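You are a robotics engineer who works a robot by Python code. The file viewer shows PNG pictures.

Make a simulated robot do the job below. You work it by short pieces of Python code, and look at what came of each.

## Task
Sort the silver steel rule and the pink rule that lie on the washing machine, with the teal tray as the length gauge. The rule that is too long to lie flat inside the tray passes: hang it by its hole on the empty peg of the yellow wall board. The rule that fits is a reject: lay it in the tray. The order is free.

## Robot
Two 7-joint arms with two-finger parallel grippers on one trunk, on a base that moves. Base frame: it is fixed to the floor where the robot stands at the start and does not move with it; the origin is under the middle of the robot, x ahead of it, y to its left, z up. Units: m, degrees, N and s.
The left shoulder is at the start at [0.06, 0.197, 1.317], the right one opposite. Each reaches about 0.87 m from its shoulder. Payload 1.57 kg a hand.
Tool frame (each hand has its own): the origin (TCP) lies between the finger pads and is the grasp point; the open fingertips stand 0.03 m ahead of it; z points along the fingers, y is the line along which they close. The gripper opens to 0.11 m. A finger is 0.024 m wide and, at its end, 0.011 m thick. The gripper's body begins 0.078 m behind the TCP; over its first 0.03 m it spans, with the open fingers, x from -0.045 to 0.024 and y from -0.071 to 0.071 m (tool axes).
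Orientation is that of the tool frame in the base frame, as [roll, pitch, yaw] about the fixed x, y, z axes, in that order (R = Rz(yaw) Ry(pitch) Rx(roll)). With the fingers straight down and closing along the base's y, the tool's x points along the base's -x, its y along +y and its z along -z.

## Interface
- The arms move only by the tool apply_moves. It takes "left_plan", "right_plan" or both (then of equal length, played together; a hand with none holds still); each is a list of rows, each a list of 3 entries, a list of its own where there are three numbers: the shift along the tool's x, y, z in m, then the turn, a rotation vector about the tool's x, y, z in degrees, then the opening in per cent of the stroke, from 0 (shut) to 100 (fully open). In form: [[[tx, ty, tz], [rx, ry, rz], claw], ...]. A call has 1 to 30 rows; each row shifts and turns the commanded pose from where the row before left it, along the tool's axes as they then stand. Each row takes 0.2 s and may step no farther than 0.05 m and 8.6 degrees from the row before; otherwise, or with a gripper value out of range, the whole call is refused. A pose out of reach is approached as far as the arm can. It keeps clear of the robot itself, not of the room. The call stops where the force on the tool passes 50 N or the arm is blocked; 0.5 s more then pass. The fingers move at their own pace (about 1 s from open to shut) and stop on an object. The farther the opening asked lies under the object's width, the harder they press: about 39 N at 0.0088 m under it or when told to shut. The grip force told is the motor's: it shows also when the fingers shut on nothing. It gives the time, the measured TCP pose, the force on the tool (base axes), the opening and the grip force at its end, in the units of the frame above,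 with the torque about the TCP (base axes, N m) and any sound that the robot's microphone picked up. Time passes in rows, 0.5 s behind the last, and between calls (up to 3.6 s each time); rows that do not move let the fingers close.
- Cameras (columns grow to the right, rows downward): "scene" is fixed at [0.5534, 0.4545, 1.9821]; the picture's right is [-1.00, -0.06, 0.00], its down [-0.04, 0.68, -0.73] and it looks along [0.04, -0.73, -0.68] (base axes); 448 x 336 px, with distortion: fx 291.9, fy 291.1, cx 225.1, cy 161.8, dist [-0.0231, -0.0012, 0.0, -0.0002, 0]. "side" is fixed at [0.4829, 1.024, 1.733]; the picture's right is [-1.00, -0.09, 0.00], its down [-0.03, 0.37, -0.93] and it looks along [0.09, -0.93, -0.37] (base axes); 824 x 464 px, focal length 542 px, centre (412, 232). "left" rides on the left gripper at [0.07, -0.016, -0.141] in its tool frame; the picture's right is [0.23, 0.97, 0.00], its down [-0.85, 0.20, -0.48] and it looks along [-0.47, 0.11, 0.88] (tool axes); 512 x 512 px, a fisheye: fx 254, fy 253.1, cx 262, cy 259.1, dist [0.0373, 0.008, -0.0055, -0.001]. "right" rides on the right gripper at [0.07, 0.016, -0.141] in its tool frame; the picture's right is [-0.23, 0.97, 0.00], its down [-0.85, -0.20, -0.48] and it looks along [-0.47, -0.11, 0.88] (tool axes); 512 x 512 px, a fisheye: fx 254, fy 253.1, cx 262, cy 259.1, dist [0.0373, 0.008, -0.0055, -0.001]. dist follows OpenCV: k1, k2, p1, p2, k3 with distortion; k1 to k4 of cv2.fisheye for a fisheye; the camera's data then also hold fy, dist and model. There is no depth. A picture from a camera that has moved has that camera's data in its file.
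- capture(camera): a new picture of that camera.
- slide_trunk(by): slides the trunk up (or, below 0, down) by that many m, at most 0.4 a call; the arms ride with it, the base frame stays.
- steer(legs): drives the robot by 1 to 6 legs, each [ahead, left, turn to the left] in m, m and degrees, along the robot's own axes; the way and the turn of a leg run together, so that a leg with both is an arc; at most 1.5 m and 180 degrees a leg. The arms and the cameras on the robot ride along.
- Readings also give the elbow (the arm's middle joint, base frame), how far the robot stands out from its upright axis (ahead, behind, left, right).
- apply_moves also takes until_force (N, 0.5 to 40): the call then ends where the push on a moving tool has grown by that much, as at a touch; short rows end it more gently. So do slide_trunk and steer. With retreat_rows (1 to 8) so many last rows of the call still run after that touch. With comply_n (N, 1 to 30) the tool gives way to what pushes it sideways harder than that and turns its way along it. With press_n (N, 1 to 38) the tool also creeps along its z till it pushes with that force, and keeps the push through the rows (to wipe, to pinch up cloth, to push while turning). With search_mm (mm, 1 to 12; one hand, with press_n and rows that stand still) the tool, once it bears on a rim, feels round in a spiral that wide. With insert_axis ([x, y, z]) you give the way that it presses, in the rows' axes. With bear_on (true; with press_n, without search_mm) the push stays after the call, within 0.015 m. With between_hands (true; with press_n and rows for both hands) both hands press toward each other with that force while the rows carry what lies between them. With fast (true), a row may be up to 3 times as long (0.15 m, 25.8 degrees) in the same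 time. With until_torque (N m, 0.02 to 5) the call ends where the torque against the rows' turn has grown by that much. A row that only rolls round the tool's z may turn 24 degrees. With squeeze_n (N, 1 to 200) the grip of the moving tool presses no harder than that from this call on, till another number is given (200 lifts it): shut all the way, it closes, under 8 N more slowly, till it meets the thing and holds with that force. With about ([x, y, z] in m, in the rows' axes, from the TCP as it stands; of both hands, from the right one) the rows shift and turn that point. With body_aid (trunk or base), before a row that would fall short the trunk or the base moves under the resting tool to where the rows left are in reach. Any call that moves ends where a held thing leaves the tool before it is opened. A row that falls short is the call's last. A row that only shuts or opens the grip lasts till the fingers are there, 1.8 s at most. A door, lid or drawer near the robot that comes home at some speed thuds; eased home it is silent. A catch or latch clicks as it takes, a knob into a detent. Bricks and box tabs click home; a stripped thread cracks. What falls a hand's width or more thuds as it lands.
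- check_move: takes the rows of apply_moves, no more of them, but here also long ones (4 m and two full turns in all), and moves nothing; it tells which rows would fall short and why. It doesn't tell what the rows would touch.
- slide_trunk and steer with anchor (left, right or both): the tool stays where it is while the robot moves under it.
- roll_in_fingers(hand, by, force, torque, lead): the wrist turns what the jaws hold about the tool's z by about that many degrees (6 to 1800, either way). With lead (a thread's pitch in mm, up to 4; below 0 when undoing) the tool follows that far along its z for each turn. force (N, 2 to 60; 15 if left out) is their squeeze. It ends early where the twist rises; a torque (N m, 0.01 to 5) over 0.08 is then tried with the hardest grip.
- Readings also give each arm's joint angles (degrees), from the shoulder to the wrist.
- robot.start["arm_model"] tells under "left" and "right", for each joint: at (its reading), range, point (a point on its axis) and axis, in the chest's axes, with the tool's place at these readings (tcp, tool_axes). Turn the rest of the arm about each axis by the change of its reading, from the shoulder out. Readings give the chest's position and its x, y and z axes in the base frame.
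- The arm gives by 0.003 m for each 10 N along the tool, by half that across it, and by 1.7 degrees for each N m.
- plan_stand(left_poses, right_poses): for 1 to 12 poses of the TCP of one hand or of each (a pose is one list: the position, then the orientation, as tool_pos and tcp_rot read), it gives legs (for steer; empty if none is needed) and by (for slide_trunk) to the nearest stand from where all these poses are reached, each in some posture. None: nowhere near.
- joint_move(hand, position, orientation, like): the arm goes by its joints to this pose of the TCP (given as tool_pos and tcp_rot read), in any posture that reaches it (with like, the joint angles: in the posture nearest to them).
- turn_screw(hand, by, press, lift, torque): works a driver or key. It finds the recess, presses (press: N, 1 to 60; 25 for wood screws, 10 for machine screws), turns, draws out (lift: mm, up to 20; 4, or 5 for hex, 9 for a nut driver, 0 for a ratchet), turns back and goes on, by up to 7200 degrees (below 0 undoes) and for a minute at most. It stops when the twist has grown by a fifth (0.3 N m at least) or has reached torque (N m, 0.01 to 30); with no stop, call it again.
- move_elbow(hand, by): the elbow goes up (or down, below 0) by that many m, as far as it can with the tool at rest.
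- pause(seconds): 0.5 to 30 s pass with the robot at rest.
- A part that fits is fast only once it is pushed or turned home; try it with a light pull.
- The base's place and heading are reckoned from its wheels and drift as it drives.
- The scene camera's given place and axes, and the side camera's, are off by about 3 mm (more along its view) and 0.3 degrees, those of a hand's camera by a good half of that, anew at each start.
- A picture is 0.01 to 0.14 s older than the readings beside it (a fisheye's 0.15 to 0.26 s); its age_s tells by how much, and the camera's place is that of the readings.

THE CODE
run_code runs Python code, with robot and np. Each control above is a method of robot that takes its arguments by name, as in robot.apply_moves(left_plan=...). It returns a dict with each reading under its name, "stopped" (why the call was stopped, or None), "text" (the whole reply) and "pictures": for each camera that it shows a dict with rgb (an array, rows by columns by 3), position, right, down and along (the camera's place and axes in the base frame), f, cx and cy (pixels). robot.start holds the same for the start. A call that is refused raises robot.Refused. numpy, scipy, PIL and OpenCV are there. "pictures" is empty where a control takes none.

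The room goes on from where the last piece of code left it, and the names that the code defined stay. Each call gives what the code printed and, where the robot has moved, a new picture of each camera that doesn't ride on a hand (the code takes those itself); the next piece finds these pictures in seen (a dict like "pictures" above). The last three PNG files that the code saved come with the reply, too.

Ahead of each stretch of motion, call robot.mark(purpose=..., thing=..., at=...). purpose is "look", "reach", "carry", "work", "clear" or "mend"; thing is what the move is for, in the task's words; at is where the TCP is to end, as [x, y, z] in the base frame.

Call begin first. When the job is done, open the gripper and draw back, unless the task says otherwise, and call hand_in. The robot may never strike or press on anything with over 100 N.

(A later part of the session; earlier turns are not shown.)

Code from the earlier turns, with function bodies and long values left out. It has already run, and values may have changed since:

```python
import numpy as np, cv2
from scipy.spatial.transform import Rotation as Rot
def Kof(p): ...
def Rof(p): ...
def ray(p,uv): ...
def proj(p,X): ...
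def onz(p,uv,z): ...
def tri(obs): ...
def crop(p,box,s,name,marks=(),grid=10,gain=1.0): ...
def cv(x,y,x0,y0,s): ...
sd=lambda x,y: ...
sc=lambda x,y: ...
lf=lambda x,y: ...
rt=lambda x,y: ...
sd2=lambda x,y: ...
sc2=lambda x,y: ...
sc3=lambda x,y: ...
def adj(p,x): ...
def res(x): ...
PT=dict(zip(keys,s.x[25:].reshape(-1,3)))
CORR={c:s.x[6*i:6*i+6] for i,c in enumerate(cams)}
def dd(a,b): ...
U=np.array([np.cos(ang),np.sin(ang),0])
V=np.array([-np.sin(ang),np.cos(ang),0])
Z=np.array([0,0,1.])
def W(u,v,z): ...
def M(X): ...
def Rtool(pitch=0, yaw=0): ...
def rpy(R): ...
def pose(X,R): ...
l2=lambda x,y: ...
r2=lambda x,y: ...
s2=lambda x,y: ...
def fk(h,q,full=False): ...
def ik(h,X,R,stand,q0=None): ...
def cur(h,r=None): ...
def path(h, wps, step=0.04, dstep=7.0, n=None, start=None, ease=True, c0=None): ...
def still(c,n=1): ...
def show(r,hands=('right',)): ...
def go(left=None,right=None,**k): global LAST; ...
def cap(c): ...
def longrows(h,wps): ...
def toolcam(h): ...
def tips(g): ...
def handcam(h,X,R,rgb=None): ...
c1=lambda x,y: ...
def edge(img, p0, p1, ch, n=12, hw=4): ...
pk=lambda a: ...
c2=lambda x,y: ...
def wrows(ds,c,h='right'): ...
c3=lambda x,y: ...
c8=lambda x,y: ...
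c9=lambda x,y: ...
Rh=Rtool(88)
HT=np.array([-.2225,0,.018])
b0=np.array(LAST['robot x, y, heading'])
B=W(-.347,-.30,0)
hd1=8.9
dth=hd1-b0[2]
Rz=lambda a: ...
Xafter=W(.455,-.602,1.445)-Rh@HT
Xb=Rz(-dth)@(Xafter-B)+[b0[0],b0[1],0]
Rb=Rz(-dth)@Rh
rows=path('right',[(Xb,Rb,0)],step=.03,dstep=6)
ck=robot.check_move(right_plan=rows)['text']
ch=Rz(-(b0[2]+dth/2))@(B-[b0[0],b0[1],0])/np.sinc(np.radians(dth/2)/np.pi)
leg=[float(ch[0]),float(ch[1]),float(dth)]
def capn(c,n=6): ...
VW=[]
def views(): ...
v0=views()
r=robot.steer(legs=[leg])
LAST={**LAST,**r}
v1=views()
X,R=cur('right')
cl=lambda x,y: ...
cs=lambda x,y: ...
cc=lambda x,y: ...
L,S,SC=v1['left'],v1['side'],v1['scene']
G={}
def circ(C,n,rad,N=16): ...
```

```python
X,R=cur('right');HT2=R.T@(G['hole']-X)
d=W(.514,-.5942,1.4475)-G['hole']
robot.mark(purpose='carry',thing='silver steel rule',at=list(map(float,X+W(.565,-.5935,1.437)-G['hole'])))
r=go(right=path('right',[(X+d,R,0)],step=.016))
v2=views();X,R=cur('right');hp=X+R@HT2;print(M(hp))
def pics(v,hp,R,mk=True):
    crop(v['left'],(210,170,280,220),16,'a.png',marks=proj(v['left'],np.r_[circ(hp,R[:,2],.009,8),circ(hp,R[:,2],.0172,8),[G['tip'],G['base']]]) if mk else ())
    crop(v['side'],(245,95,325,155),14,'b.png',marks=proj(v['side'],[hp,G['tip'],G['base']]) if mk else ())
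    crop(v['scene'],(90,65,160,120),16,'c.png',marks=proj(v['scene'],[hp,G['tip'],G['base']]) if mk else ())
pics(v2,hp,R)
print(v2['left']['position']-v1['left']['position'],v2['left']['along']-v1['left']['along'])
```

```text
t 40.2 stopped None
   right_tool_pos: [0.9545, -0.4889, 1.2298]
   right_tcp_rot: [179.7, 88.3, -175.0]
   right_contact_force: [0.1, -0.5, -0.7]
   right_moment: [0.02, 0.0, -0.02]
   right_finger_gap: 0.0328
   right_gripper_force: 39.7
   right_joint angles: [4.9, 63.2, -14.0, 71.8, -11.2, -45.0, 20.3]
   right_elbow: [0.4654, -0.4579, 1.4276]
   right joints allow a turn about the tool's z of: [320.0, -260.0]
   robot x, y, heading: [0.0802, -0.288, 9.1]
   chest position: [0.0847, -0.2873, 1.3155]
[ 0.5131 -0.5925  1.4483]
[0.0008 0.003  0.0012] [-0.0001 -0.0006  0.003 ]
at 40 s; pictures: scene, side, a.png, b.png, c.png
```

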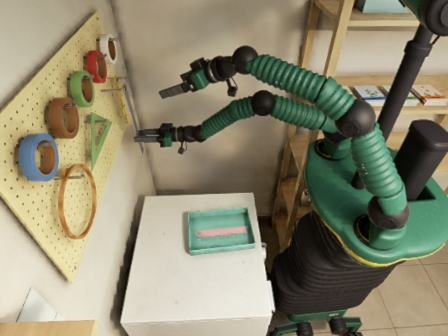

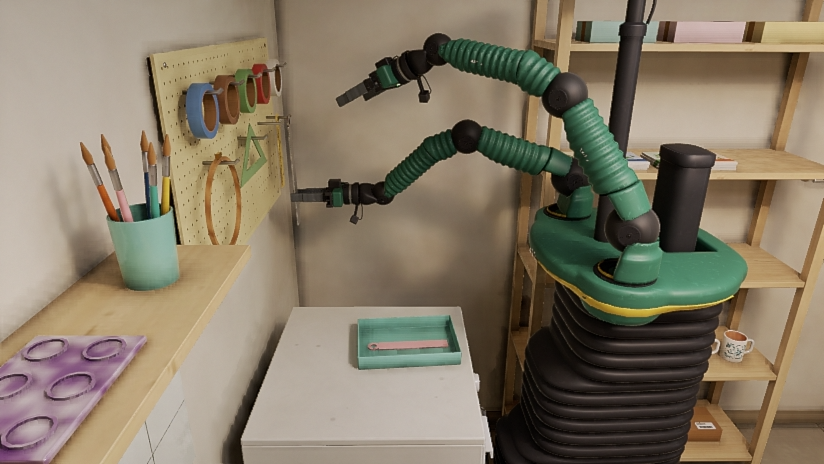

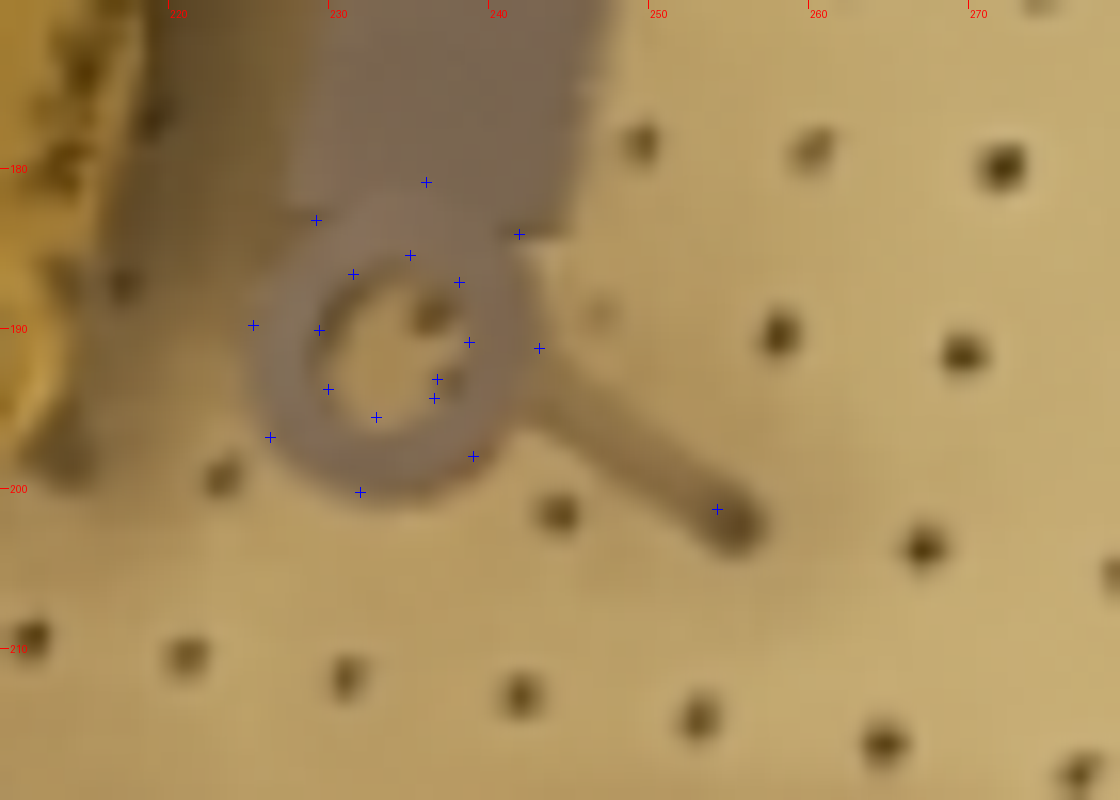

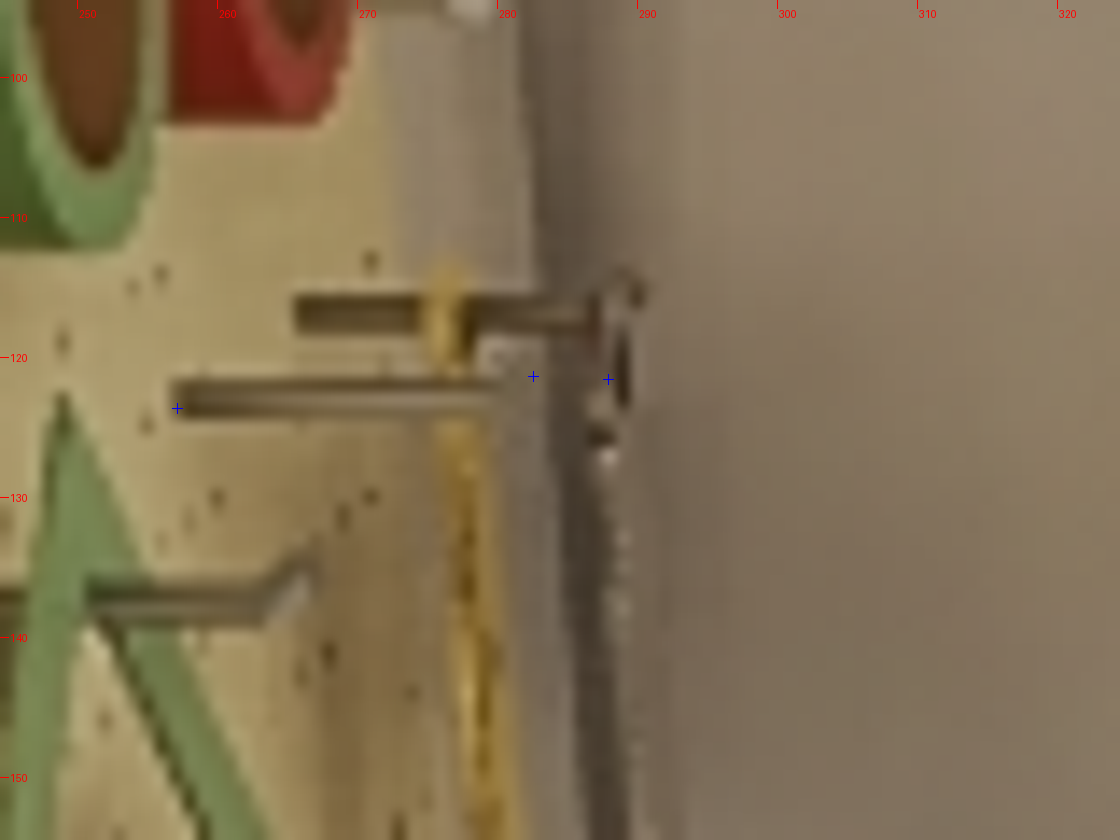

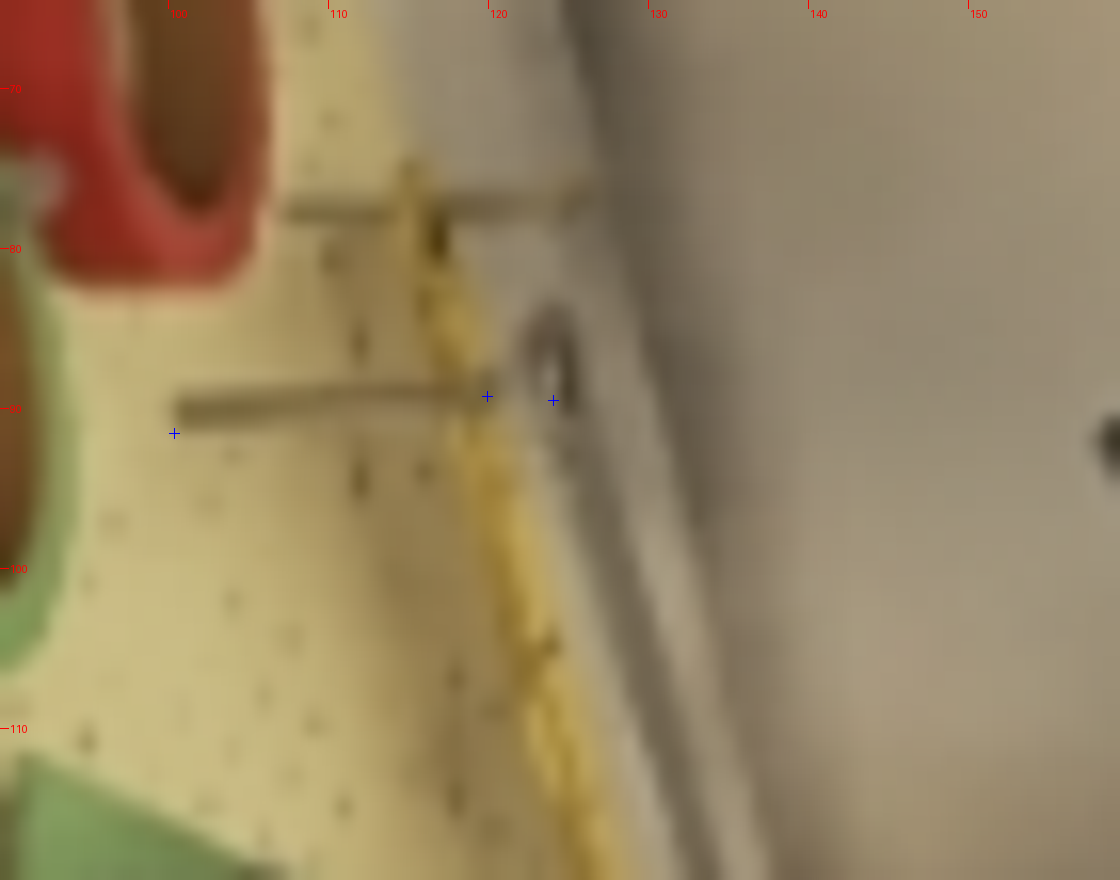

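```python
cl2=lambda x,y:cv(x,y,210,170,16)
def shiftL(v):
    a=v1['left']['rgb'][150:230,265:330].mean(2).astype(np.float32);b=v['left']['rgb'][150:230,265:330].mean(2).astype(np.float32)
    _,w=cv2.findTransformECC(a,b,np.eye(2,3,dtype=np.float32),cv2.MOTION_TRANSLATION);return w[:,2]
sh=shiftL(v2);print(sh)
Hh,e=tri([(v1['left'],cl2(393,351)-sh),(v1['side'],cs(609,370))]);print(M(Hh),e,M(G['tip'])-M(Hh))
Lx=dict(v1['left']);Lx['rgb']=v2['left']['rgb']
crop(Lx,(215,175,265,210),24,'a.png',marks=sh+proj(Lx,np.r_[circ(Hh,R[:,2],.009,12),circ(Hh,R[:,2],.0172,12),[G['tip'],G['bend'],G['base']]]),gain=1.3)
# side camera: what the rule changed against the empty background
df=np.clip(128+3*(v2['side']['rgb']-v0['side']['rgb']),0,255)
crop(df,(270,105,305,140),24,'b.png',marks=proj(v1['side'],[Hh,G['tip']])-[.1,.7])
g=v0['side']['rgb'];crop(np.clip((g-110)*3+128,0,255),(255,108,300,145),24,'c.png',marks=proj(v1['side'],[G['bend'],G['tip']])-[.1,.7])
```

```text
[ 0.2548 -0.0965]
[ 0.5133 -0.5958  1.4479] [array([-0.1,  0.4]), array([0.1, 0.6])] [0.0154 0.0009 0.0005]
at 40 s; pictures: a.png, b.png, c.png
```

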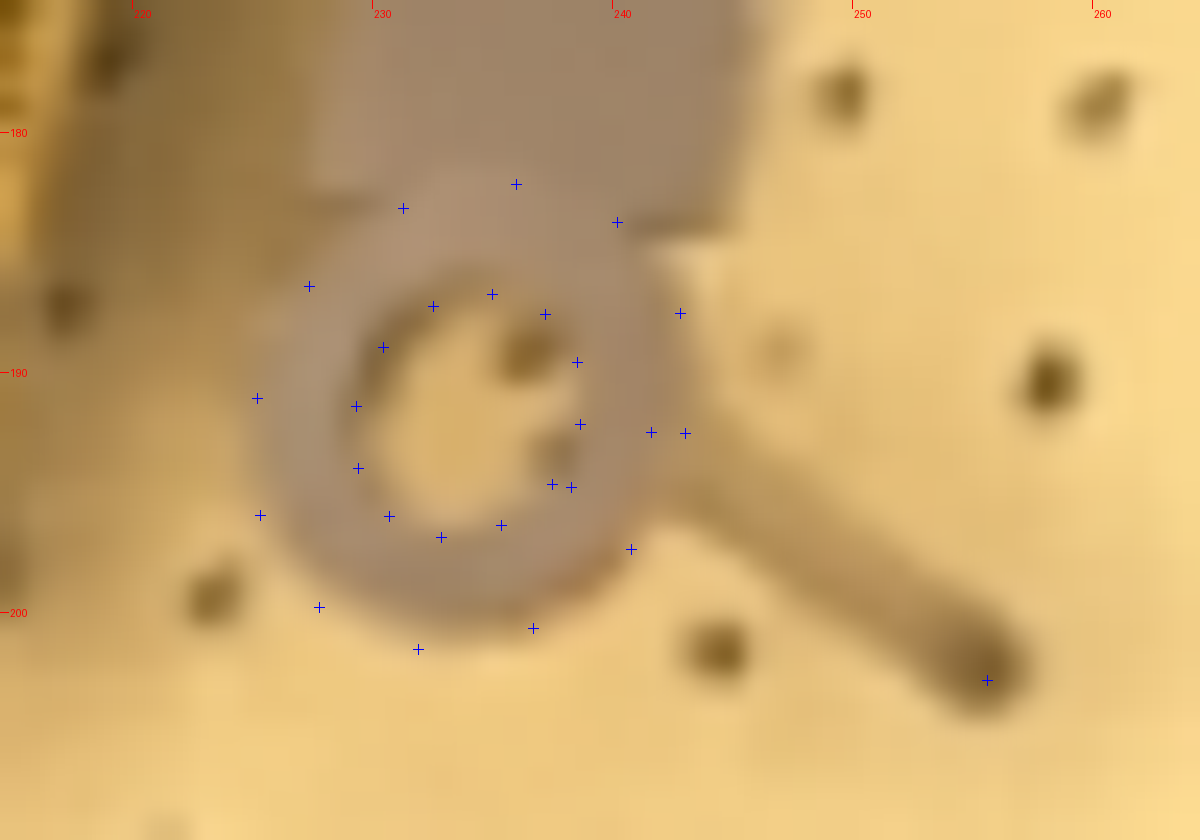

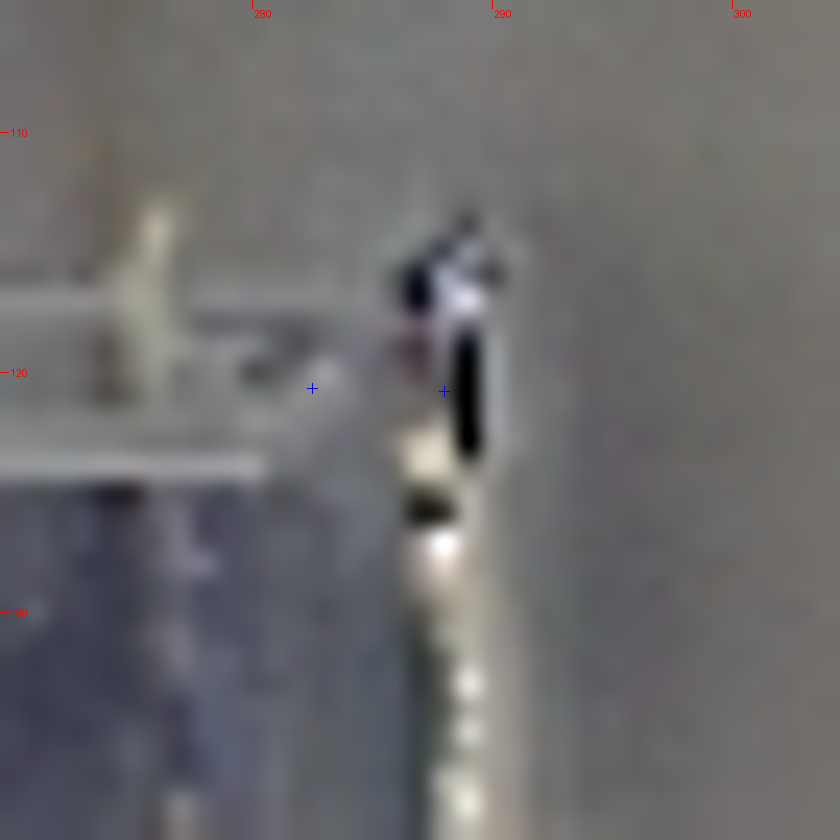

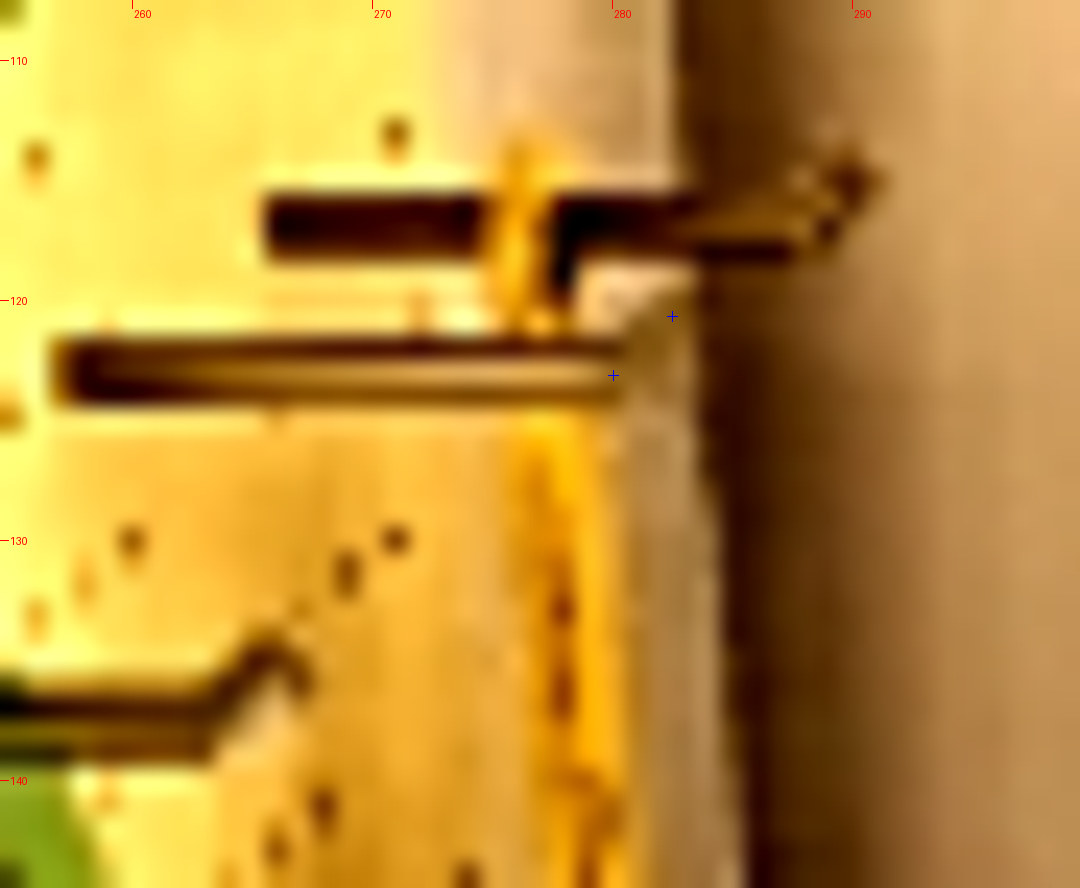

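```python
X,R=cur('right');HT2=R.T@(Hh-X)
pts=[Hh,W(.517,-.595,1.448),W(.521,-.5944,1.448),W(.525,-.5943,1.4478),W(.529,-.5942,1.4468),W(.5325,-.5941,1.4447),W(.536,-.594,1.4428),W(.540,-.594,1.442),W(.544,-.5939,1.4418)]
r=go(right=wrows(np.diff(pts,axis=0),0),until_force=2)
v3=views();X,R=cur('right');hp=X+R@HT2;print(M(hp))
pics(v3,hp,R,False)
```

```text
t 42.3 stopped None
   right_tool_pos: [0.9858, -0.4836, 1.2223]
   right_tcp_rot: [179.1, 88.2, -175.6]
   right_contact_force: [-0.2, 1.0, -0.2]
   right_moment: [-0.02, 0.02, 0.0]
   right_finger_gap: 0.0328
   right_gripper_force: 39.1
   right_joint angles: [5.8, 69.7, -13.3, 58.9, -11.5, -38.6, 21.4]
   right_elbow: [0.4758, -0.4645, 1.3945]
   right joints allow a turn about the tool's z of: [320.0, -290.0]
   robot x, y, heading: [0.0802, -0.288, 9.1]
   chest position: [0.085, -0.2873, 1.3155]
[ 0.5453 -0.5938  1.4403]
at 42 s; pictures: scene, side, a.png, b.png, c.png
```

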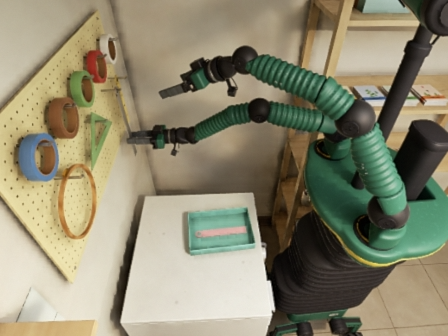

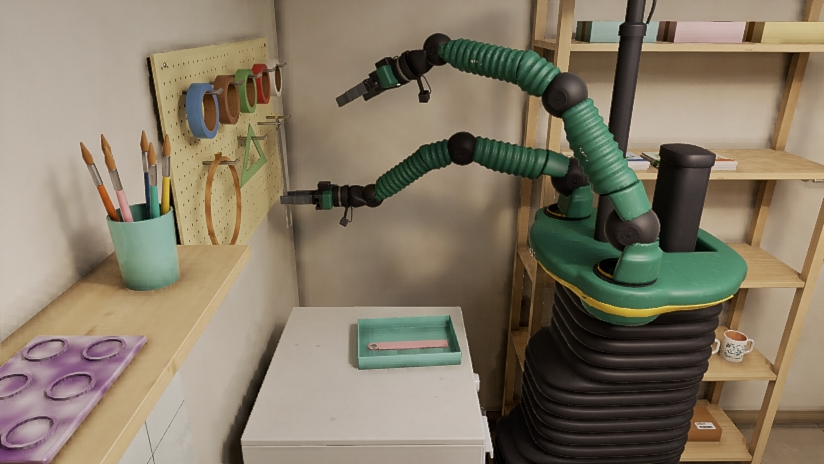

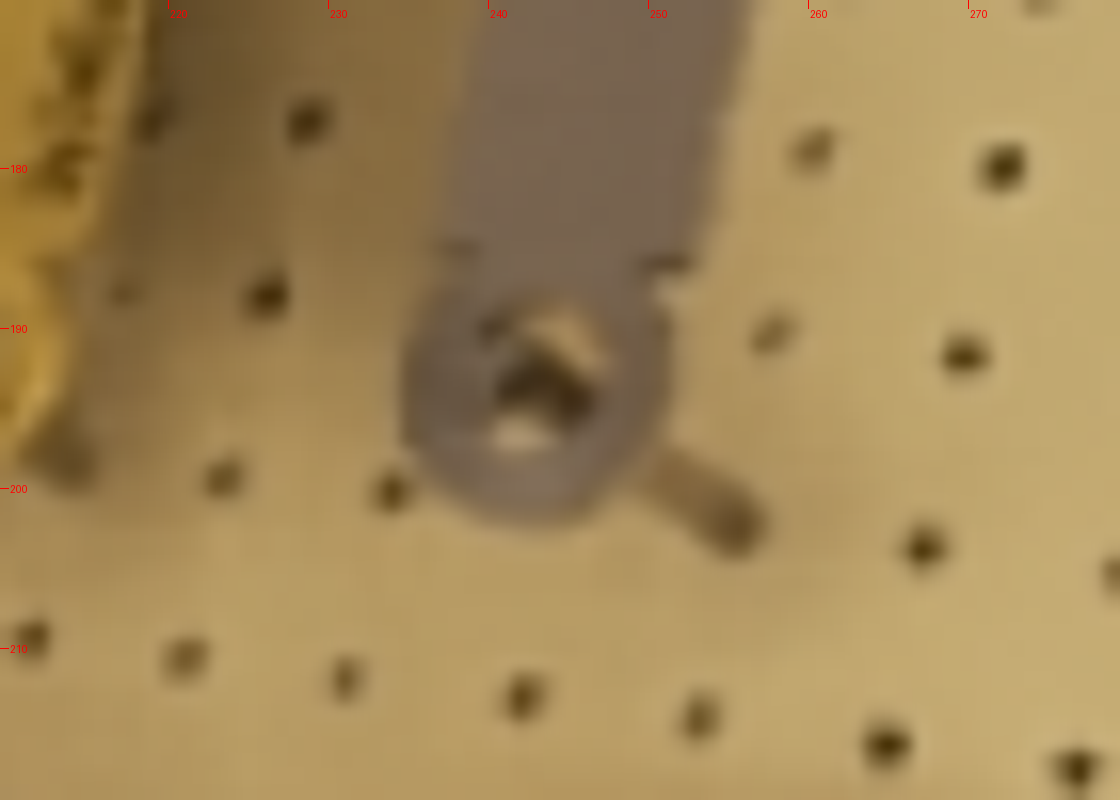

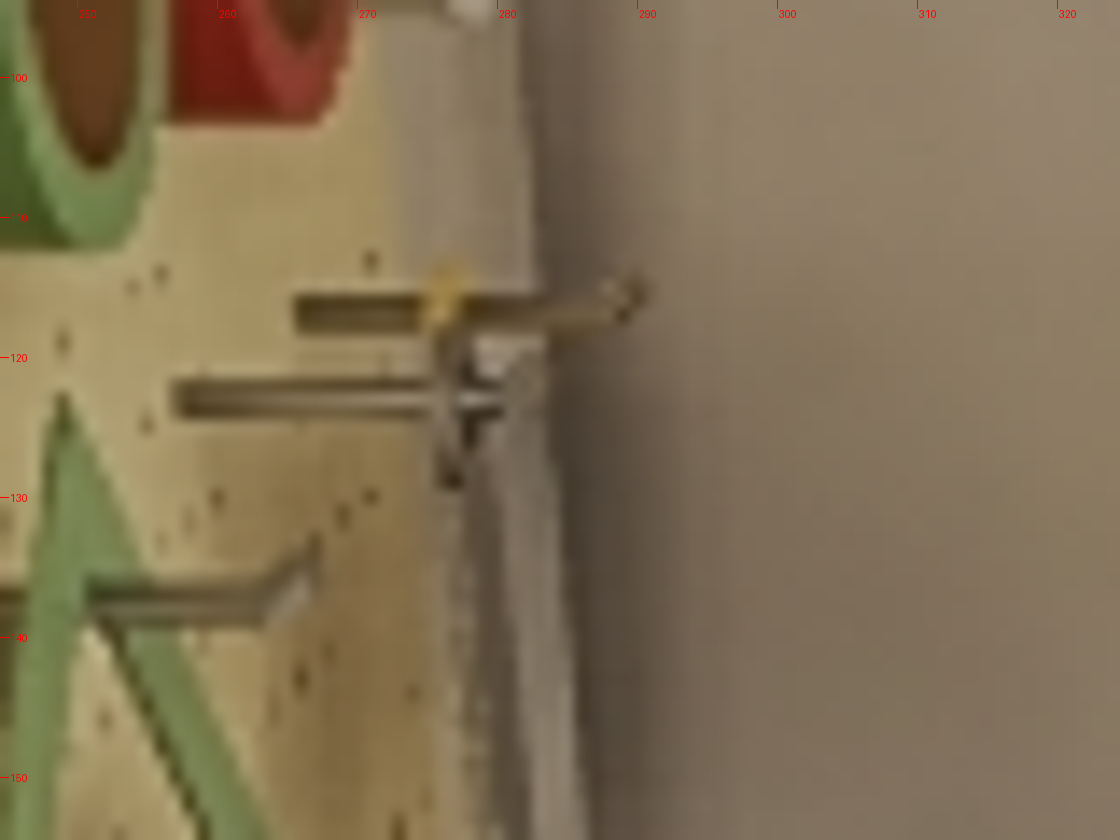

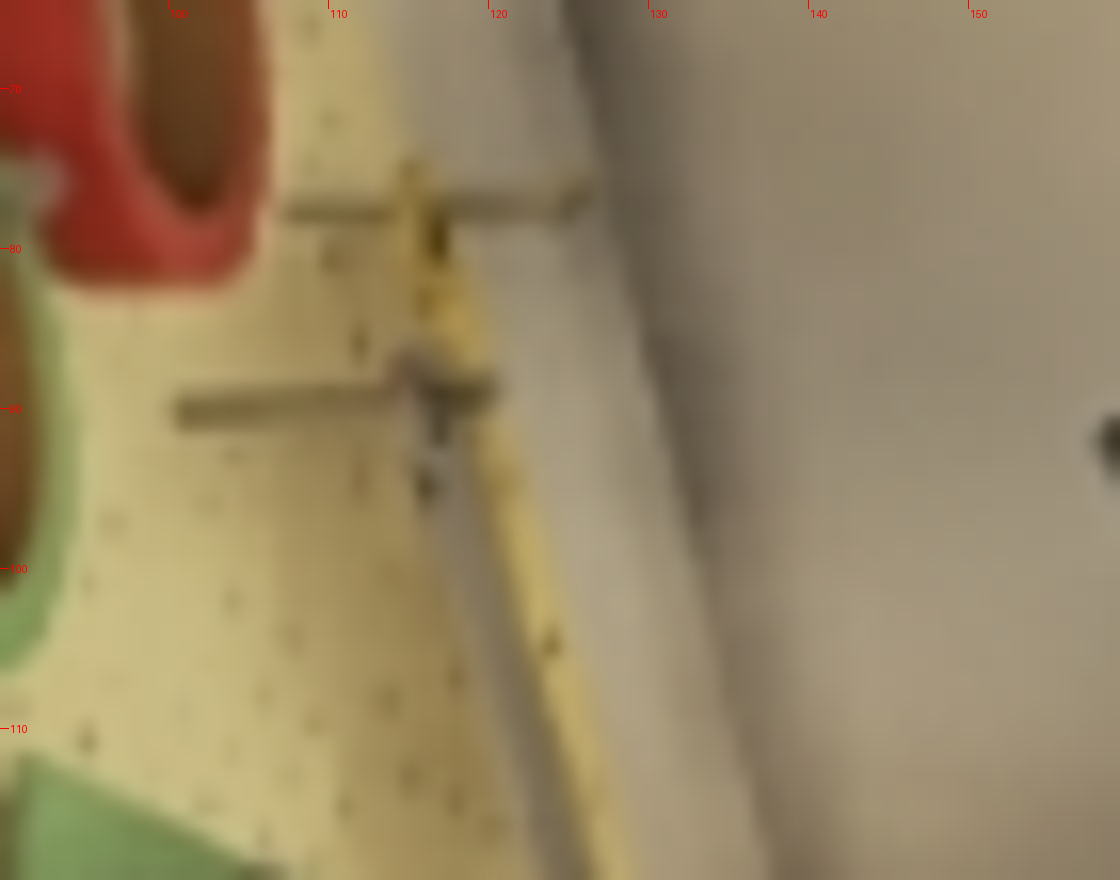

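```python
X,R=cur('right');hp=X+R@HT2
R2=R@Rot.from_euler('y',-1.5,degrees=True).as_matrix();print(R[:,2],R2[:,2])
X2=hp+U*.022+V*.0003-R2@HT2
rows=path('right',[(X2,R2,0)],n=6)+[[list(map(float,R2.T@(-Z*d))),[0,0,0],0.] for d in(.0015,.0015,.001,.001,.001,.001,.001)]
ck=robot.check_move(right_plan=rows)['text'];print(ck)
if ck.strip()=='every row is in reach' and abs(R2[2,2])<abs(R[2,2]):
    r=go(right=rows,until_force=2)
    v4=views();X,R=cur('right');hp=X+R@HT2;print(M(hp))
    pics(v4,hp,R,False)
    crop(v4['left'],(150,20,350,240),5,'c.png',grid=20)
```

```text
[ 0.9952  0.0923 -0.0314] [ 0.9957  0.0924 -0.0052]
every row is in reach
t 45.6 stopped stopped in row 13 (right hand): the force on the tool changed by as much as was asked; the commanded pose now lies on the row's line, as far along as the tool got
   right_tool_pos: [1.0128, -0.4809, 1.2185]
   right_tcp_rot: [-162.5, 89.9, -157.0]
   right_contact_force: [-1.7, 0.2, 0.5]
   right_moment: [-0.1, -0.03, 0.01]
   right_finger_gap: 0.0328
   right_gripper_force: 39.3
   right_joint angles: [7.3, 78.4, -12.7, 42.5, -11.8, -32.7, 22.4]
   right_elbow: [0.4832, -0.4722, 1.3453]
   right joints allow a turn about the tool's z of: [340.0, -290.0]
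   robot x, y, heading: [0.0802, -0.288, 9.1]
   chest position: [0.0845, -0.287, 1.3155]
   stopped in row 13 (right hand): the force on the tool changed by as much as was asked; the commanded pose now lies on the row's line, as far along as the tool got
[ 0.566  -0.5936  1.437 ]
at 46 s; pictures: scene, side, a.png, b.png, c.png
```

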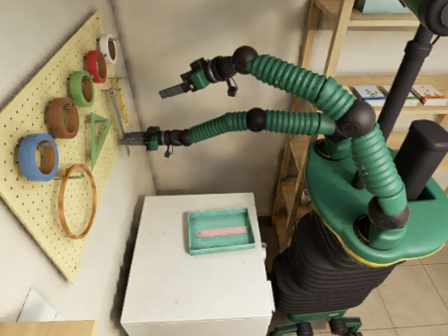

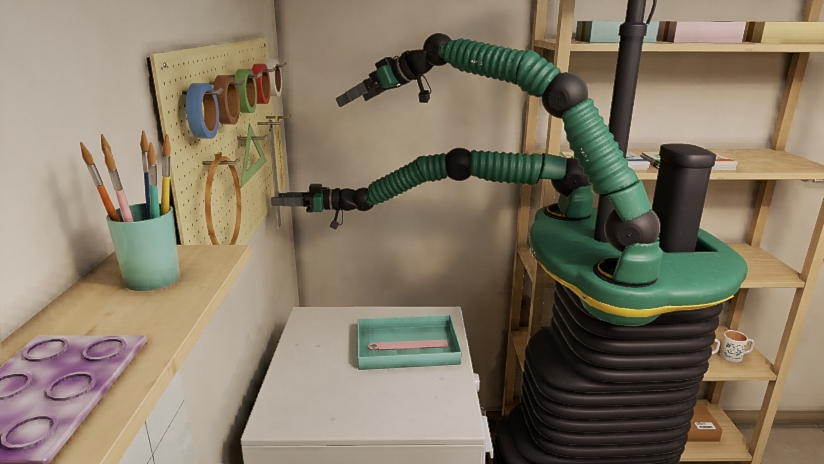

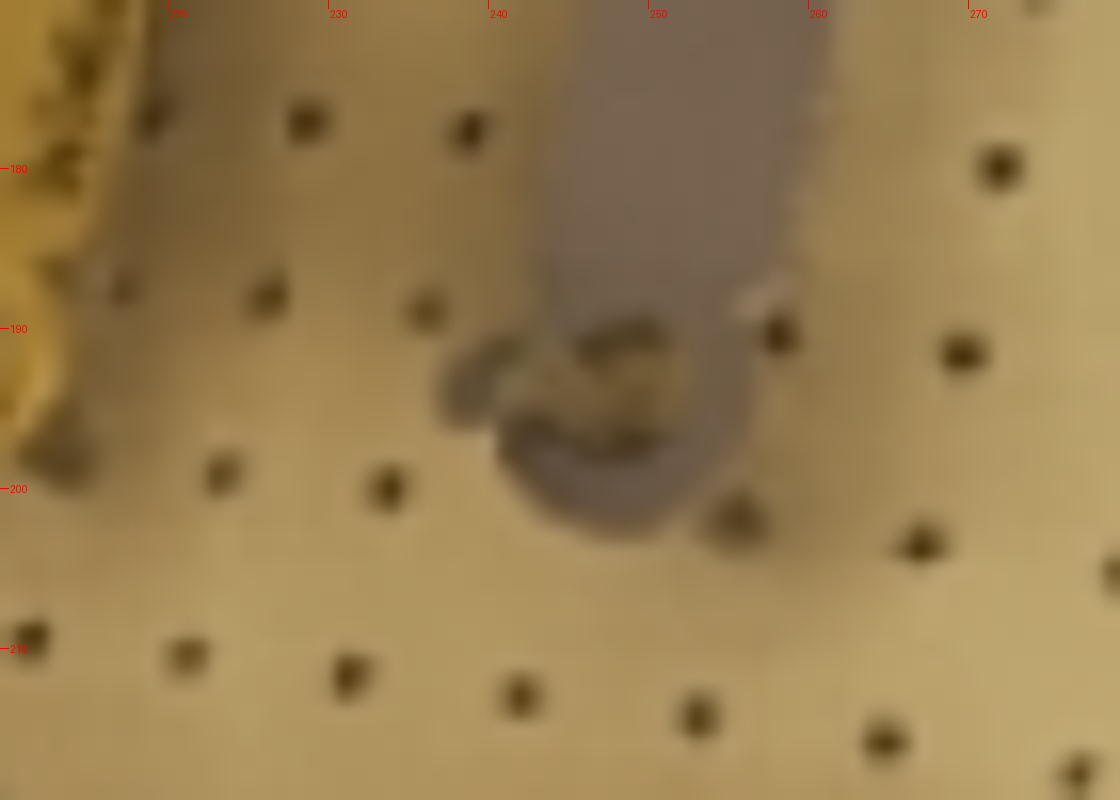

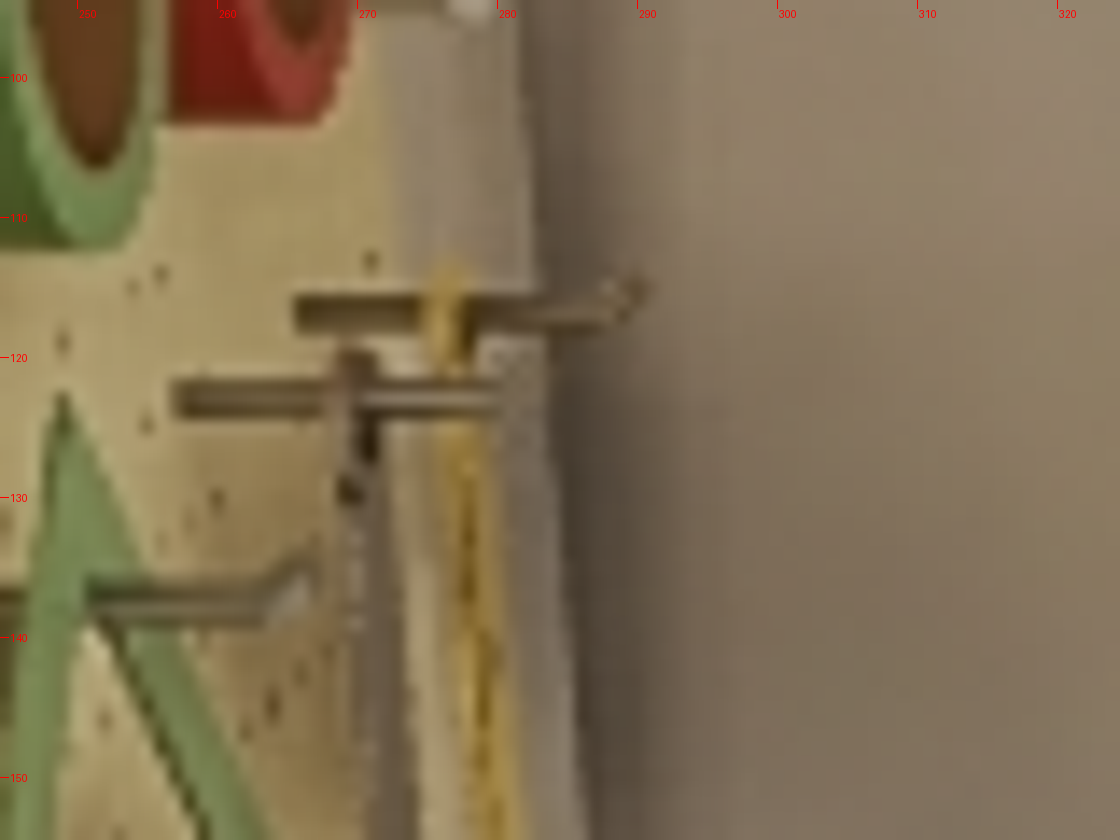

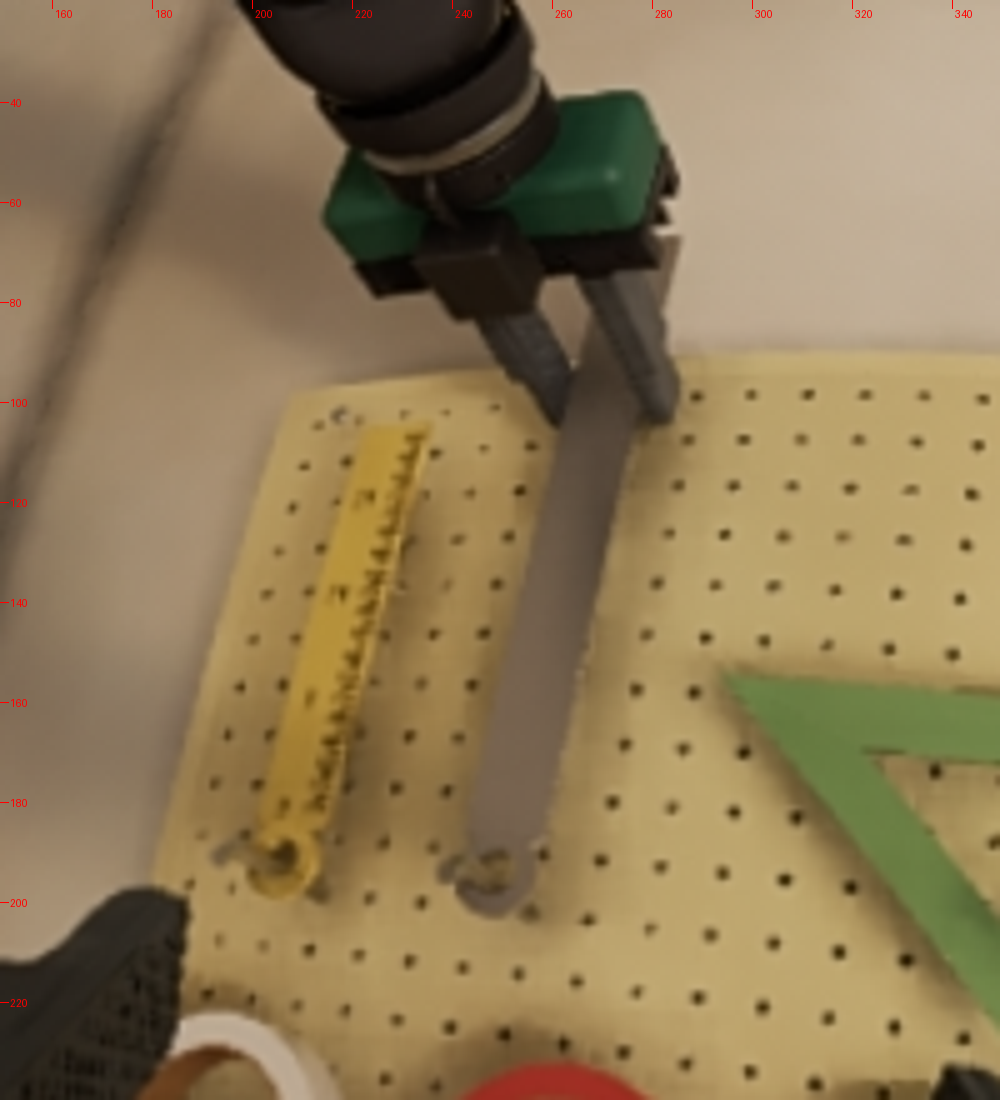

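```python
X,R=cur('right')
robot.mark(purpose='clear',thing='silver steel rule',at=list(map(float,X-U*.16)))
rows=still(55)+path('right',[(X-U*.04,R,58),(X-U*.16,R,100)],step=.03,c0=55)
r=go(right=rows)
v5=views()
crop(v5['left'],(130,20,400,300),4,'a.png',grid=20)
crop(v5['side'],(140,20,520,420),3,'b.png',grid=40)
crop(cap('right'),(100,100,420,340),4,'c.png',grid=40)
```

```text
t 48.5 stopped None
   right_tool_pos: [0.8535, -0.4975, 1.2193]
   right_tcp_rot: [146.1, 89.7, 151.2]
   right_contact_force: [-0.3, -0.2, 0.3]
   right_moment: [0.01, 0.01, 0.01]
   right_finger_gap: 0.1102
   right_gripper_force: 0.2
   right_joint angles: [4.0, 52.6, -14.0, 101.4, -9.7, -65.0, 15.5]
   right_elbow: [0.4384, -0.4536, 1.4779]
   right joints allow a turn about the tool's z of: [310.0, -130.0]
   robot x, y, heading: [0.0802, -0.288, 9.1]
   chest position: [0.0842, -0.2873, 1.3155]
at 48 s; pictures: scene, side, a.png, b.png, c.png
```

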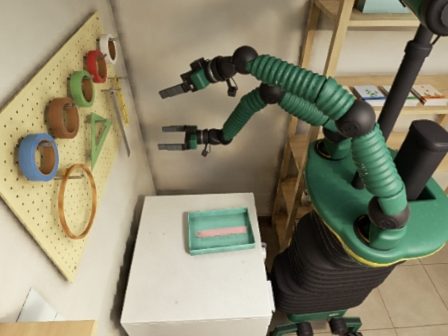

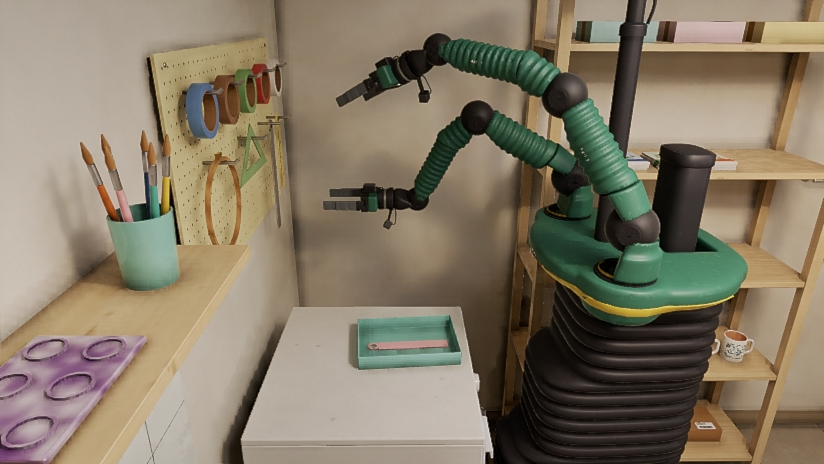

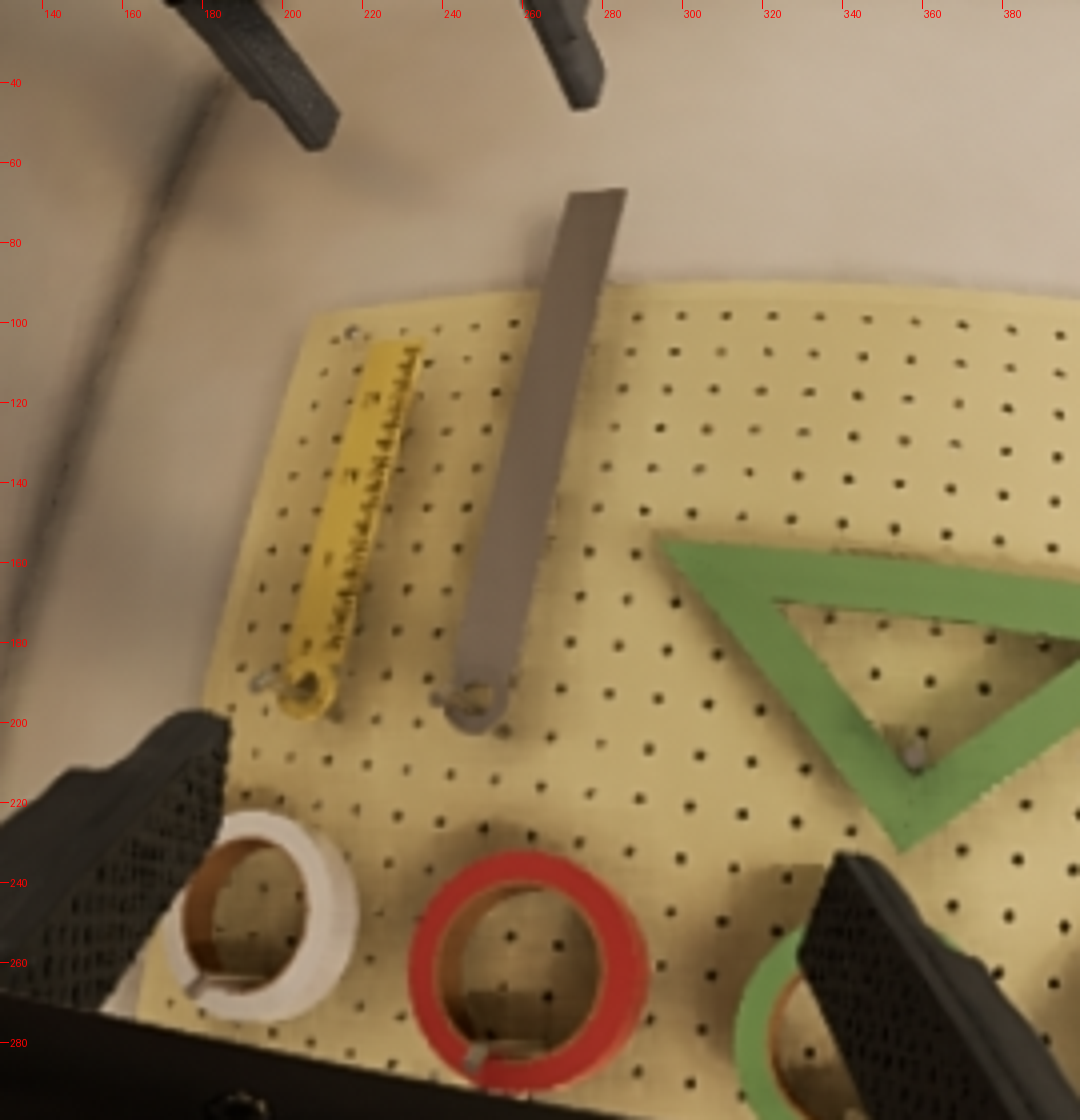

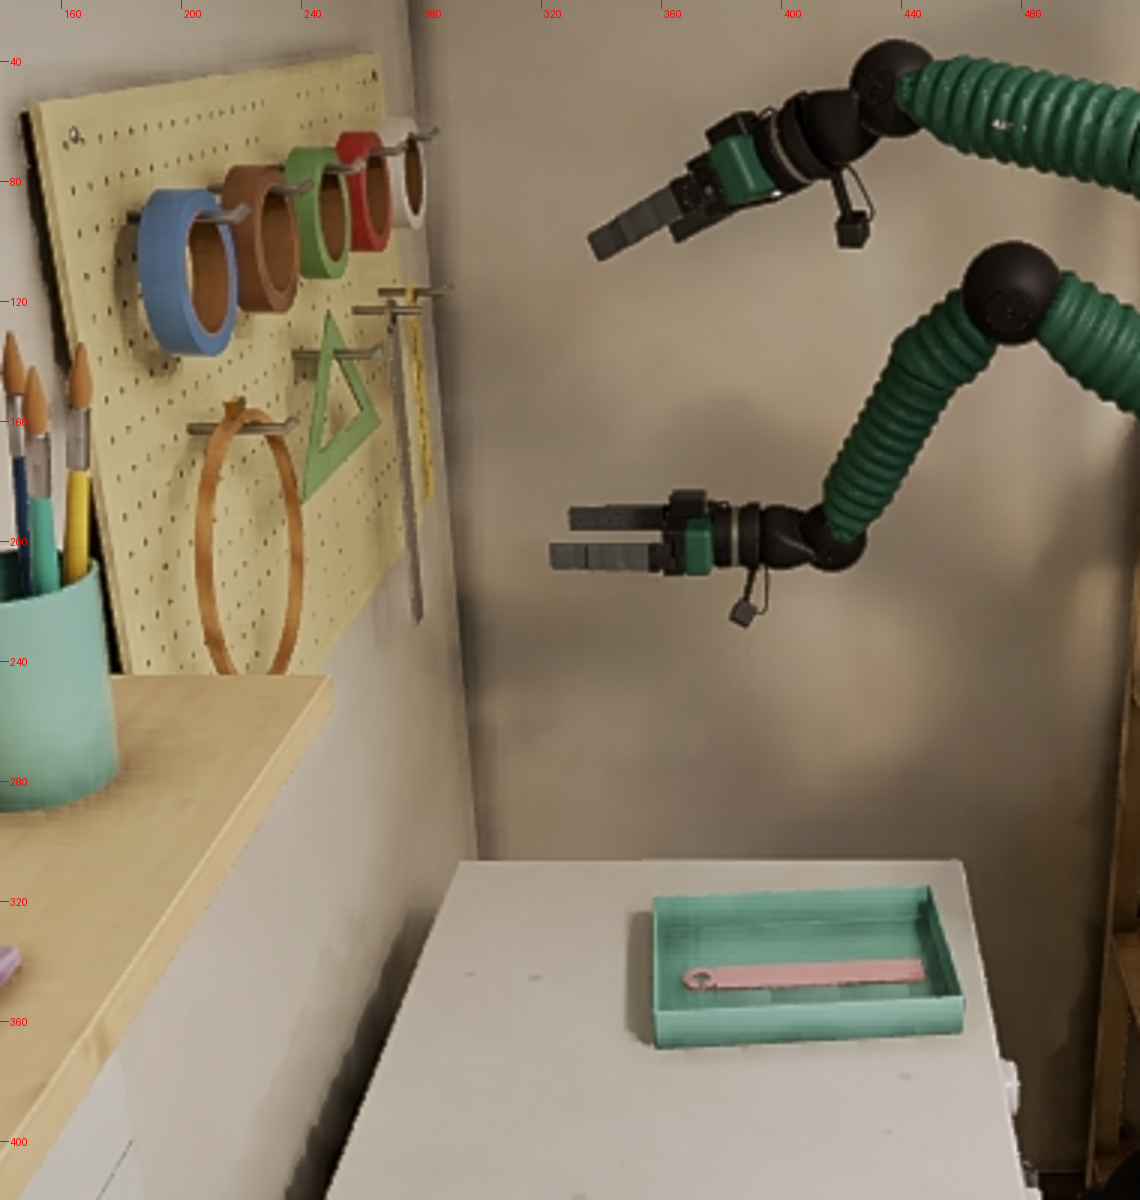

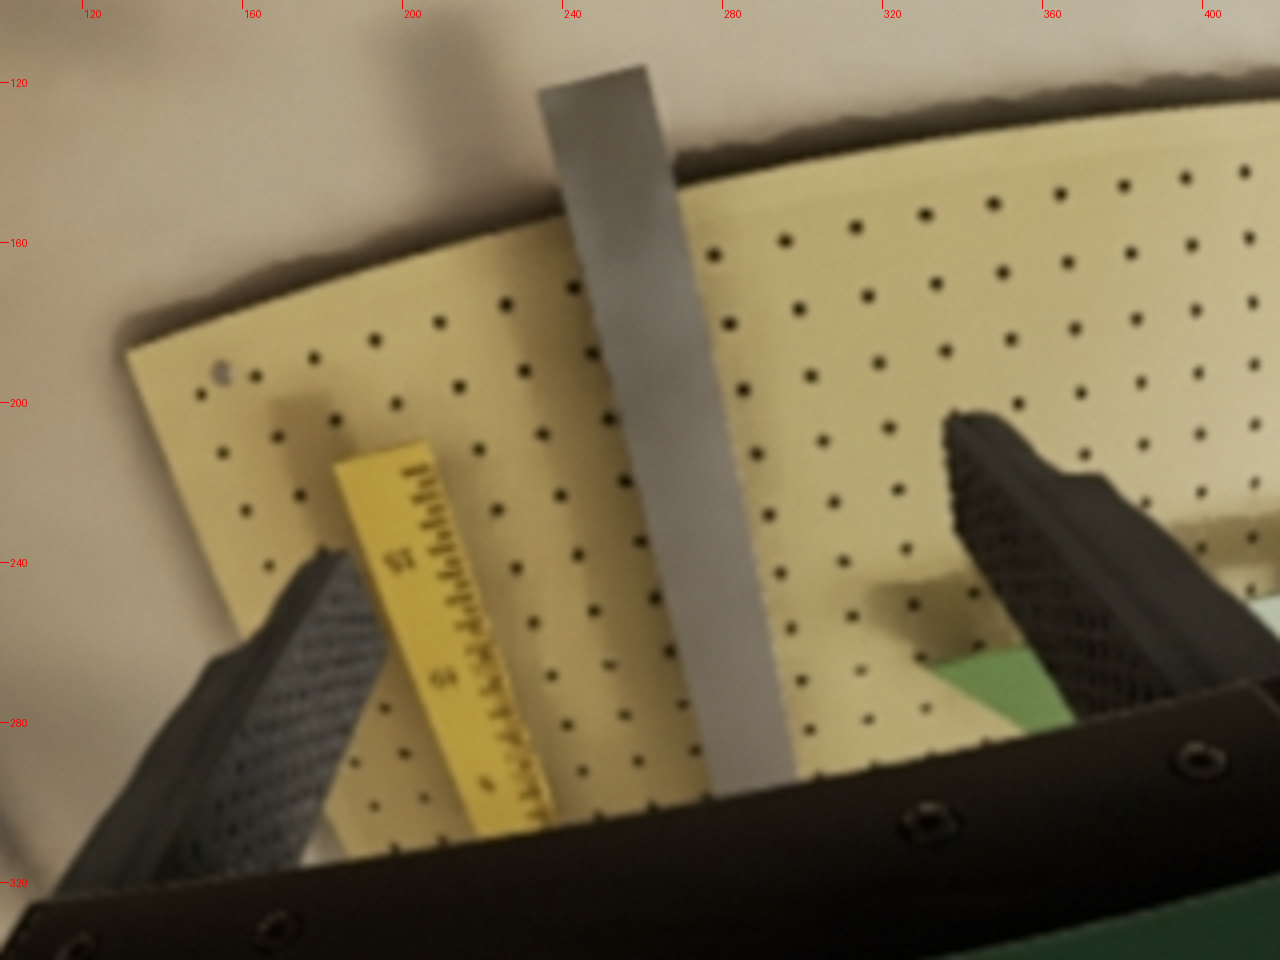

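Request:
hand_in()

```text
Handed in.
```

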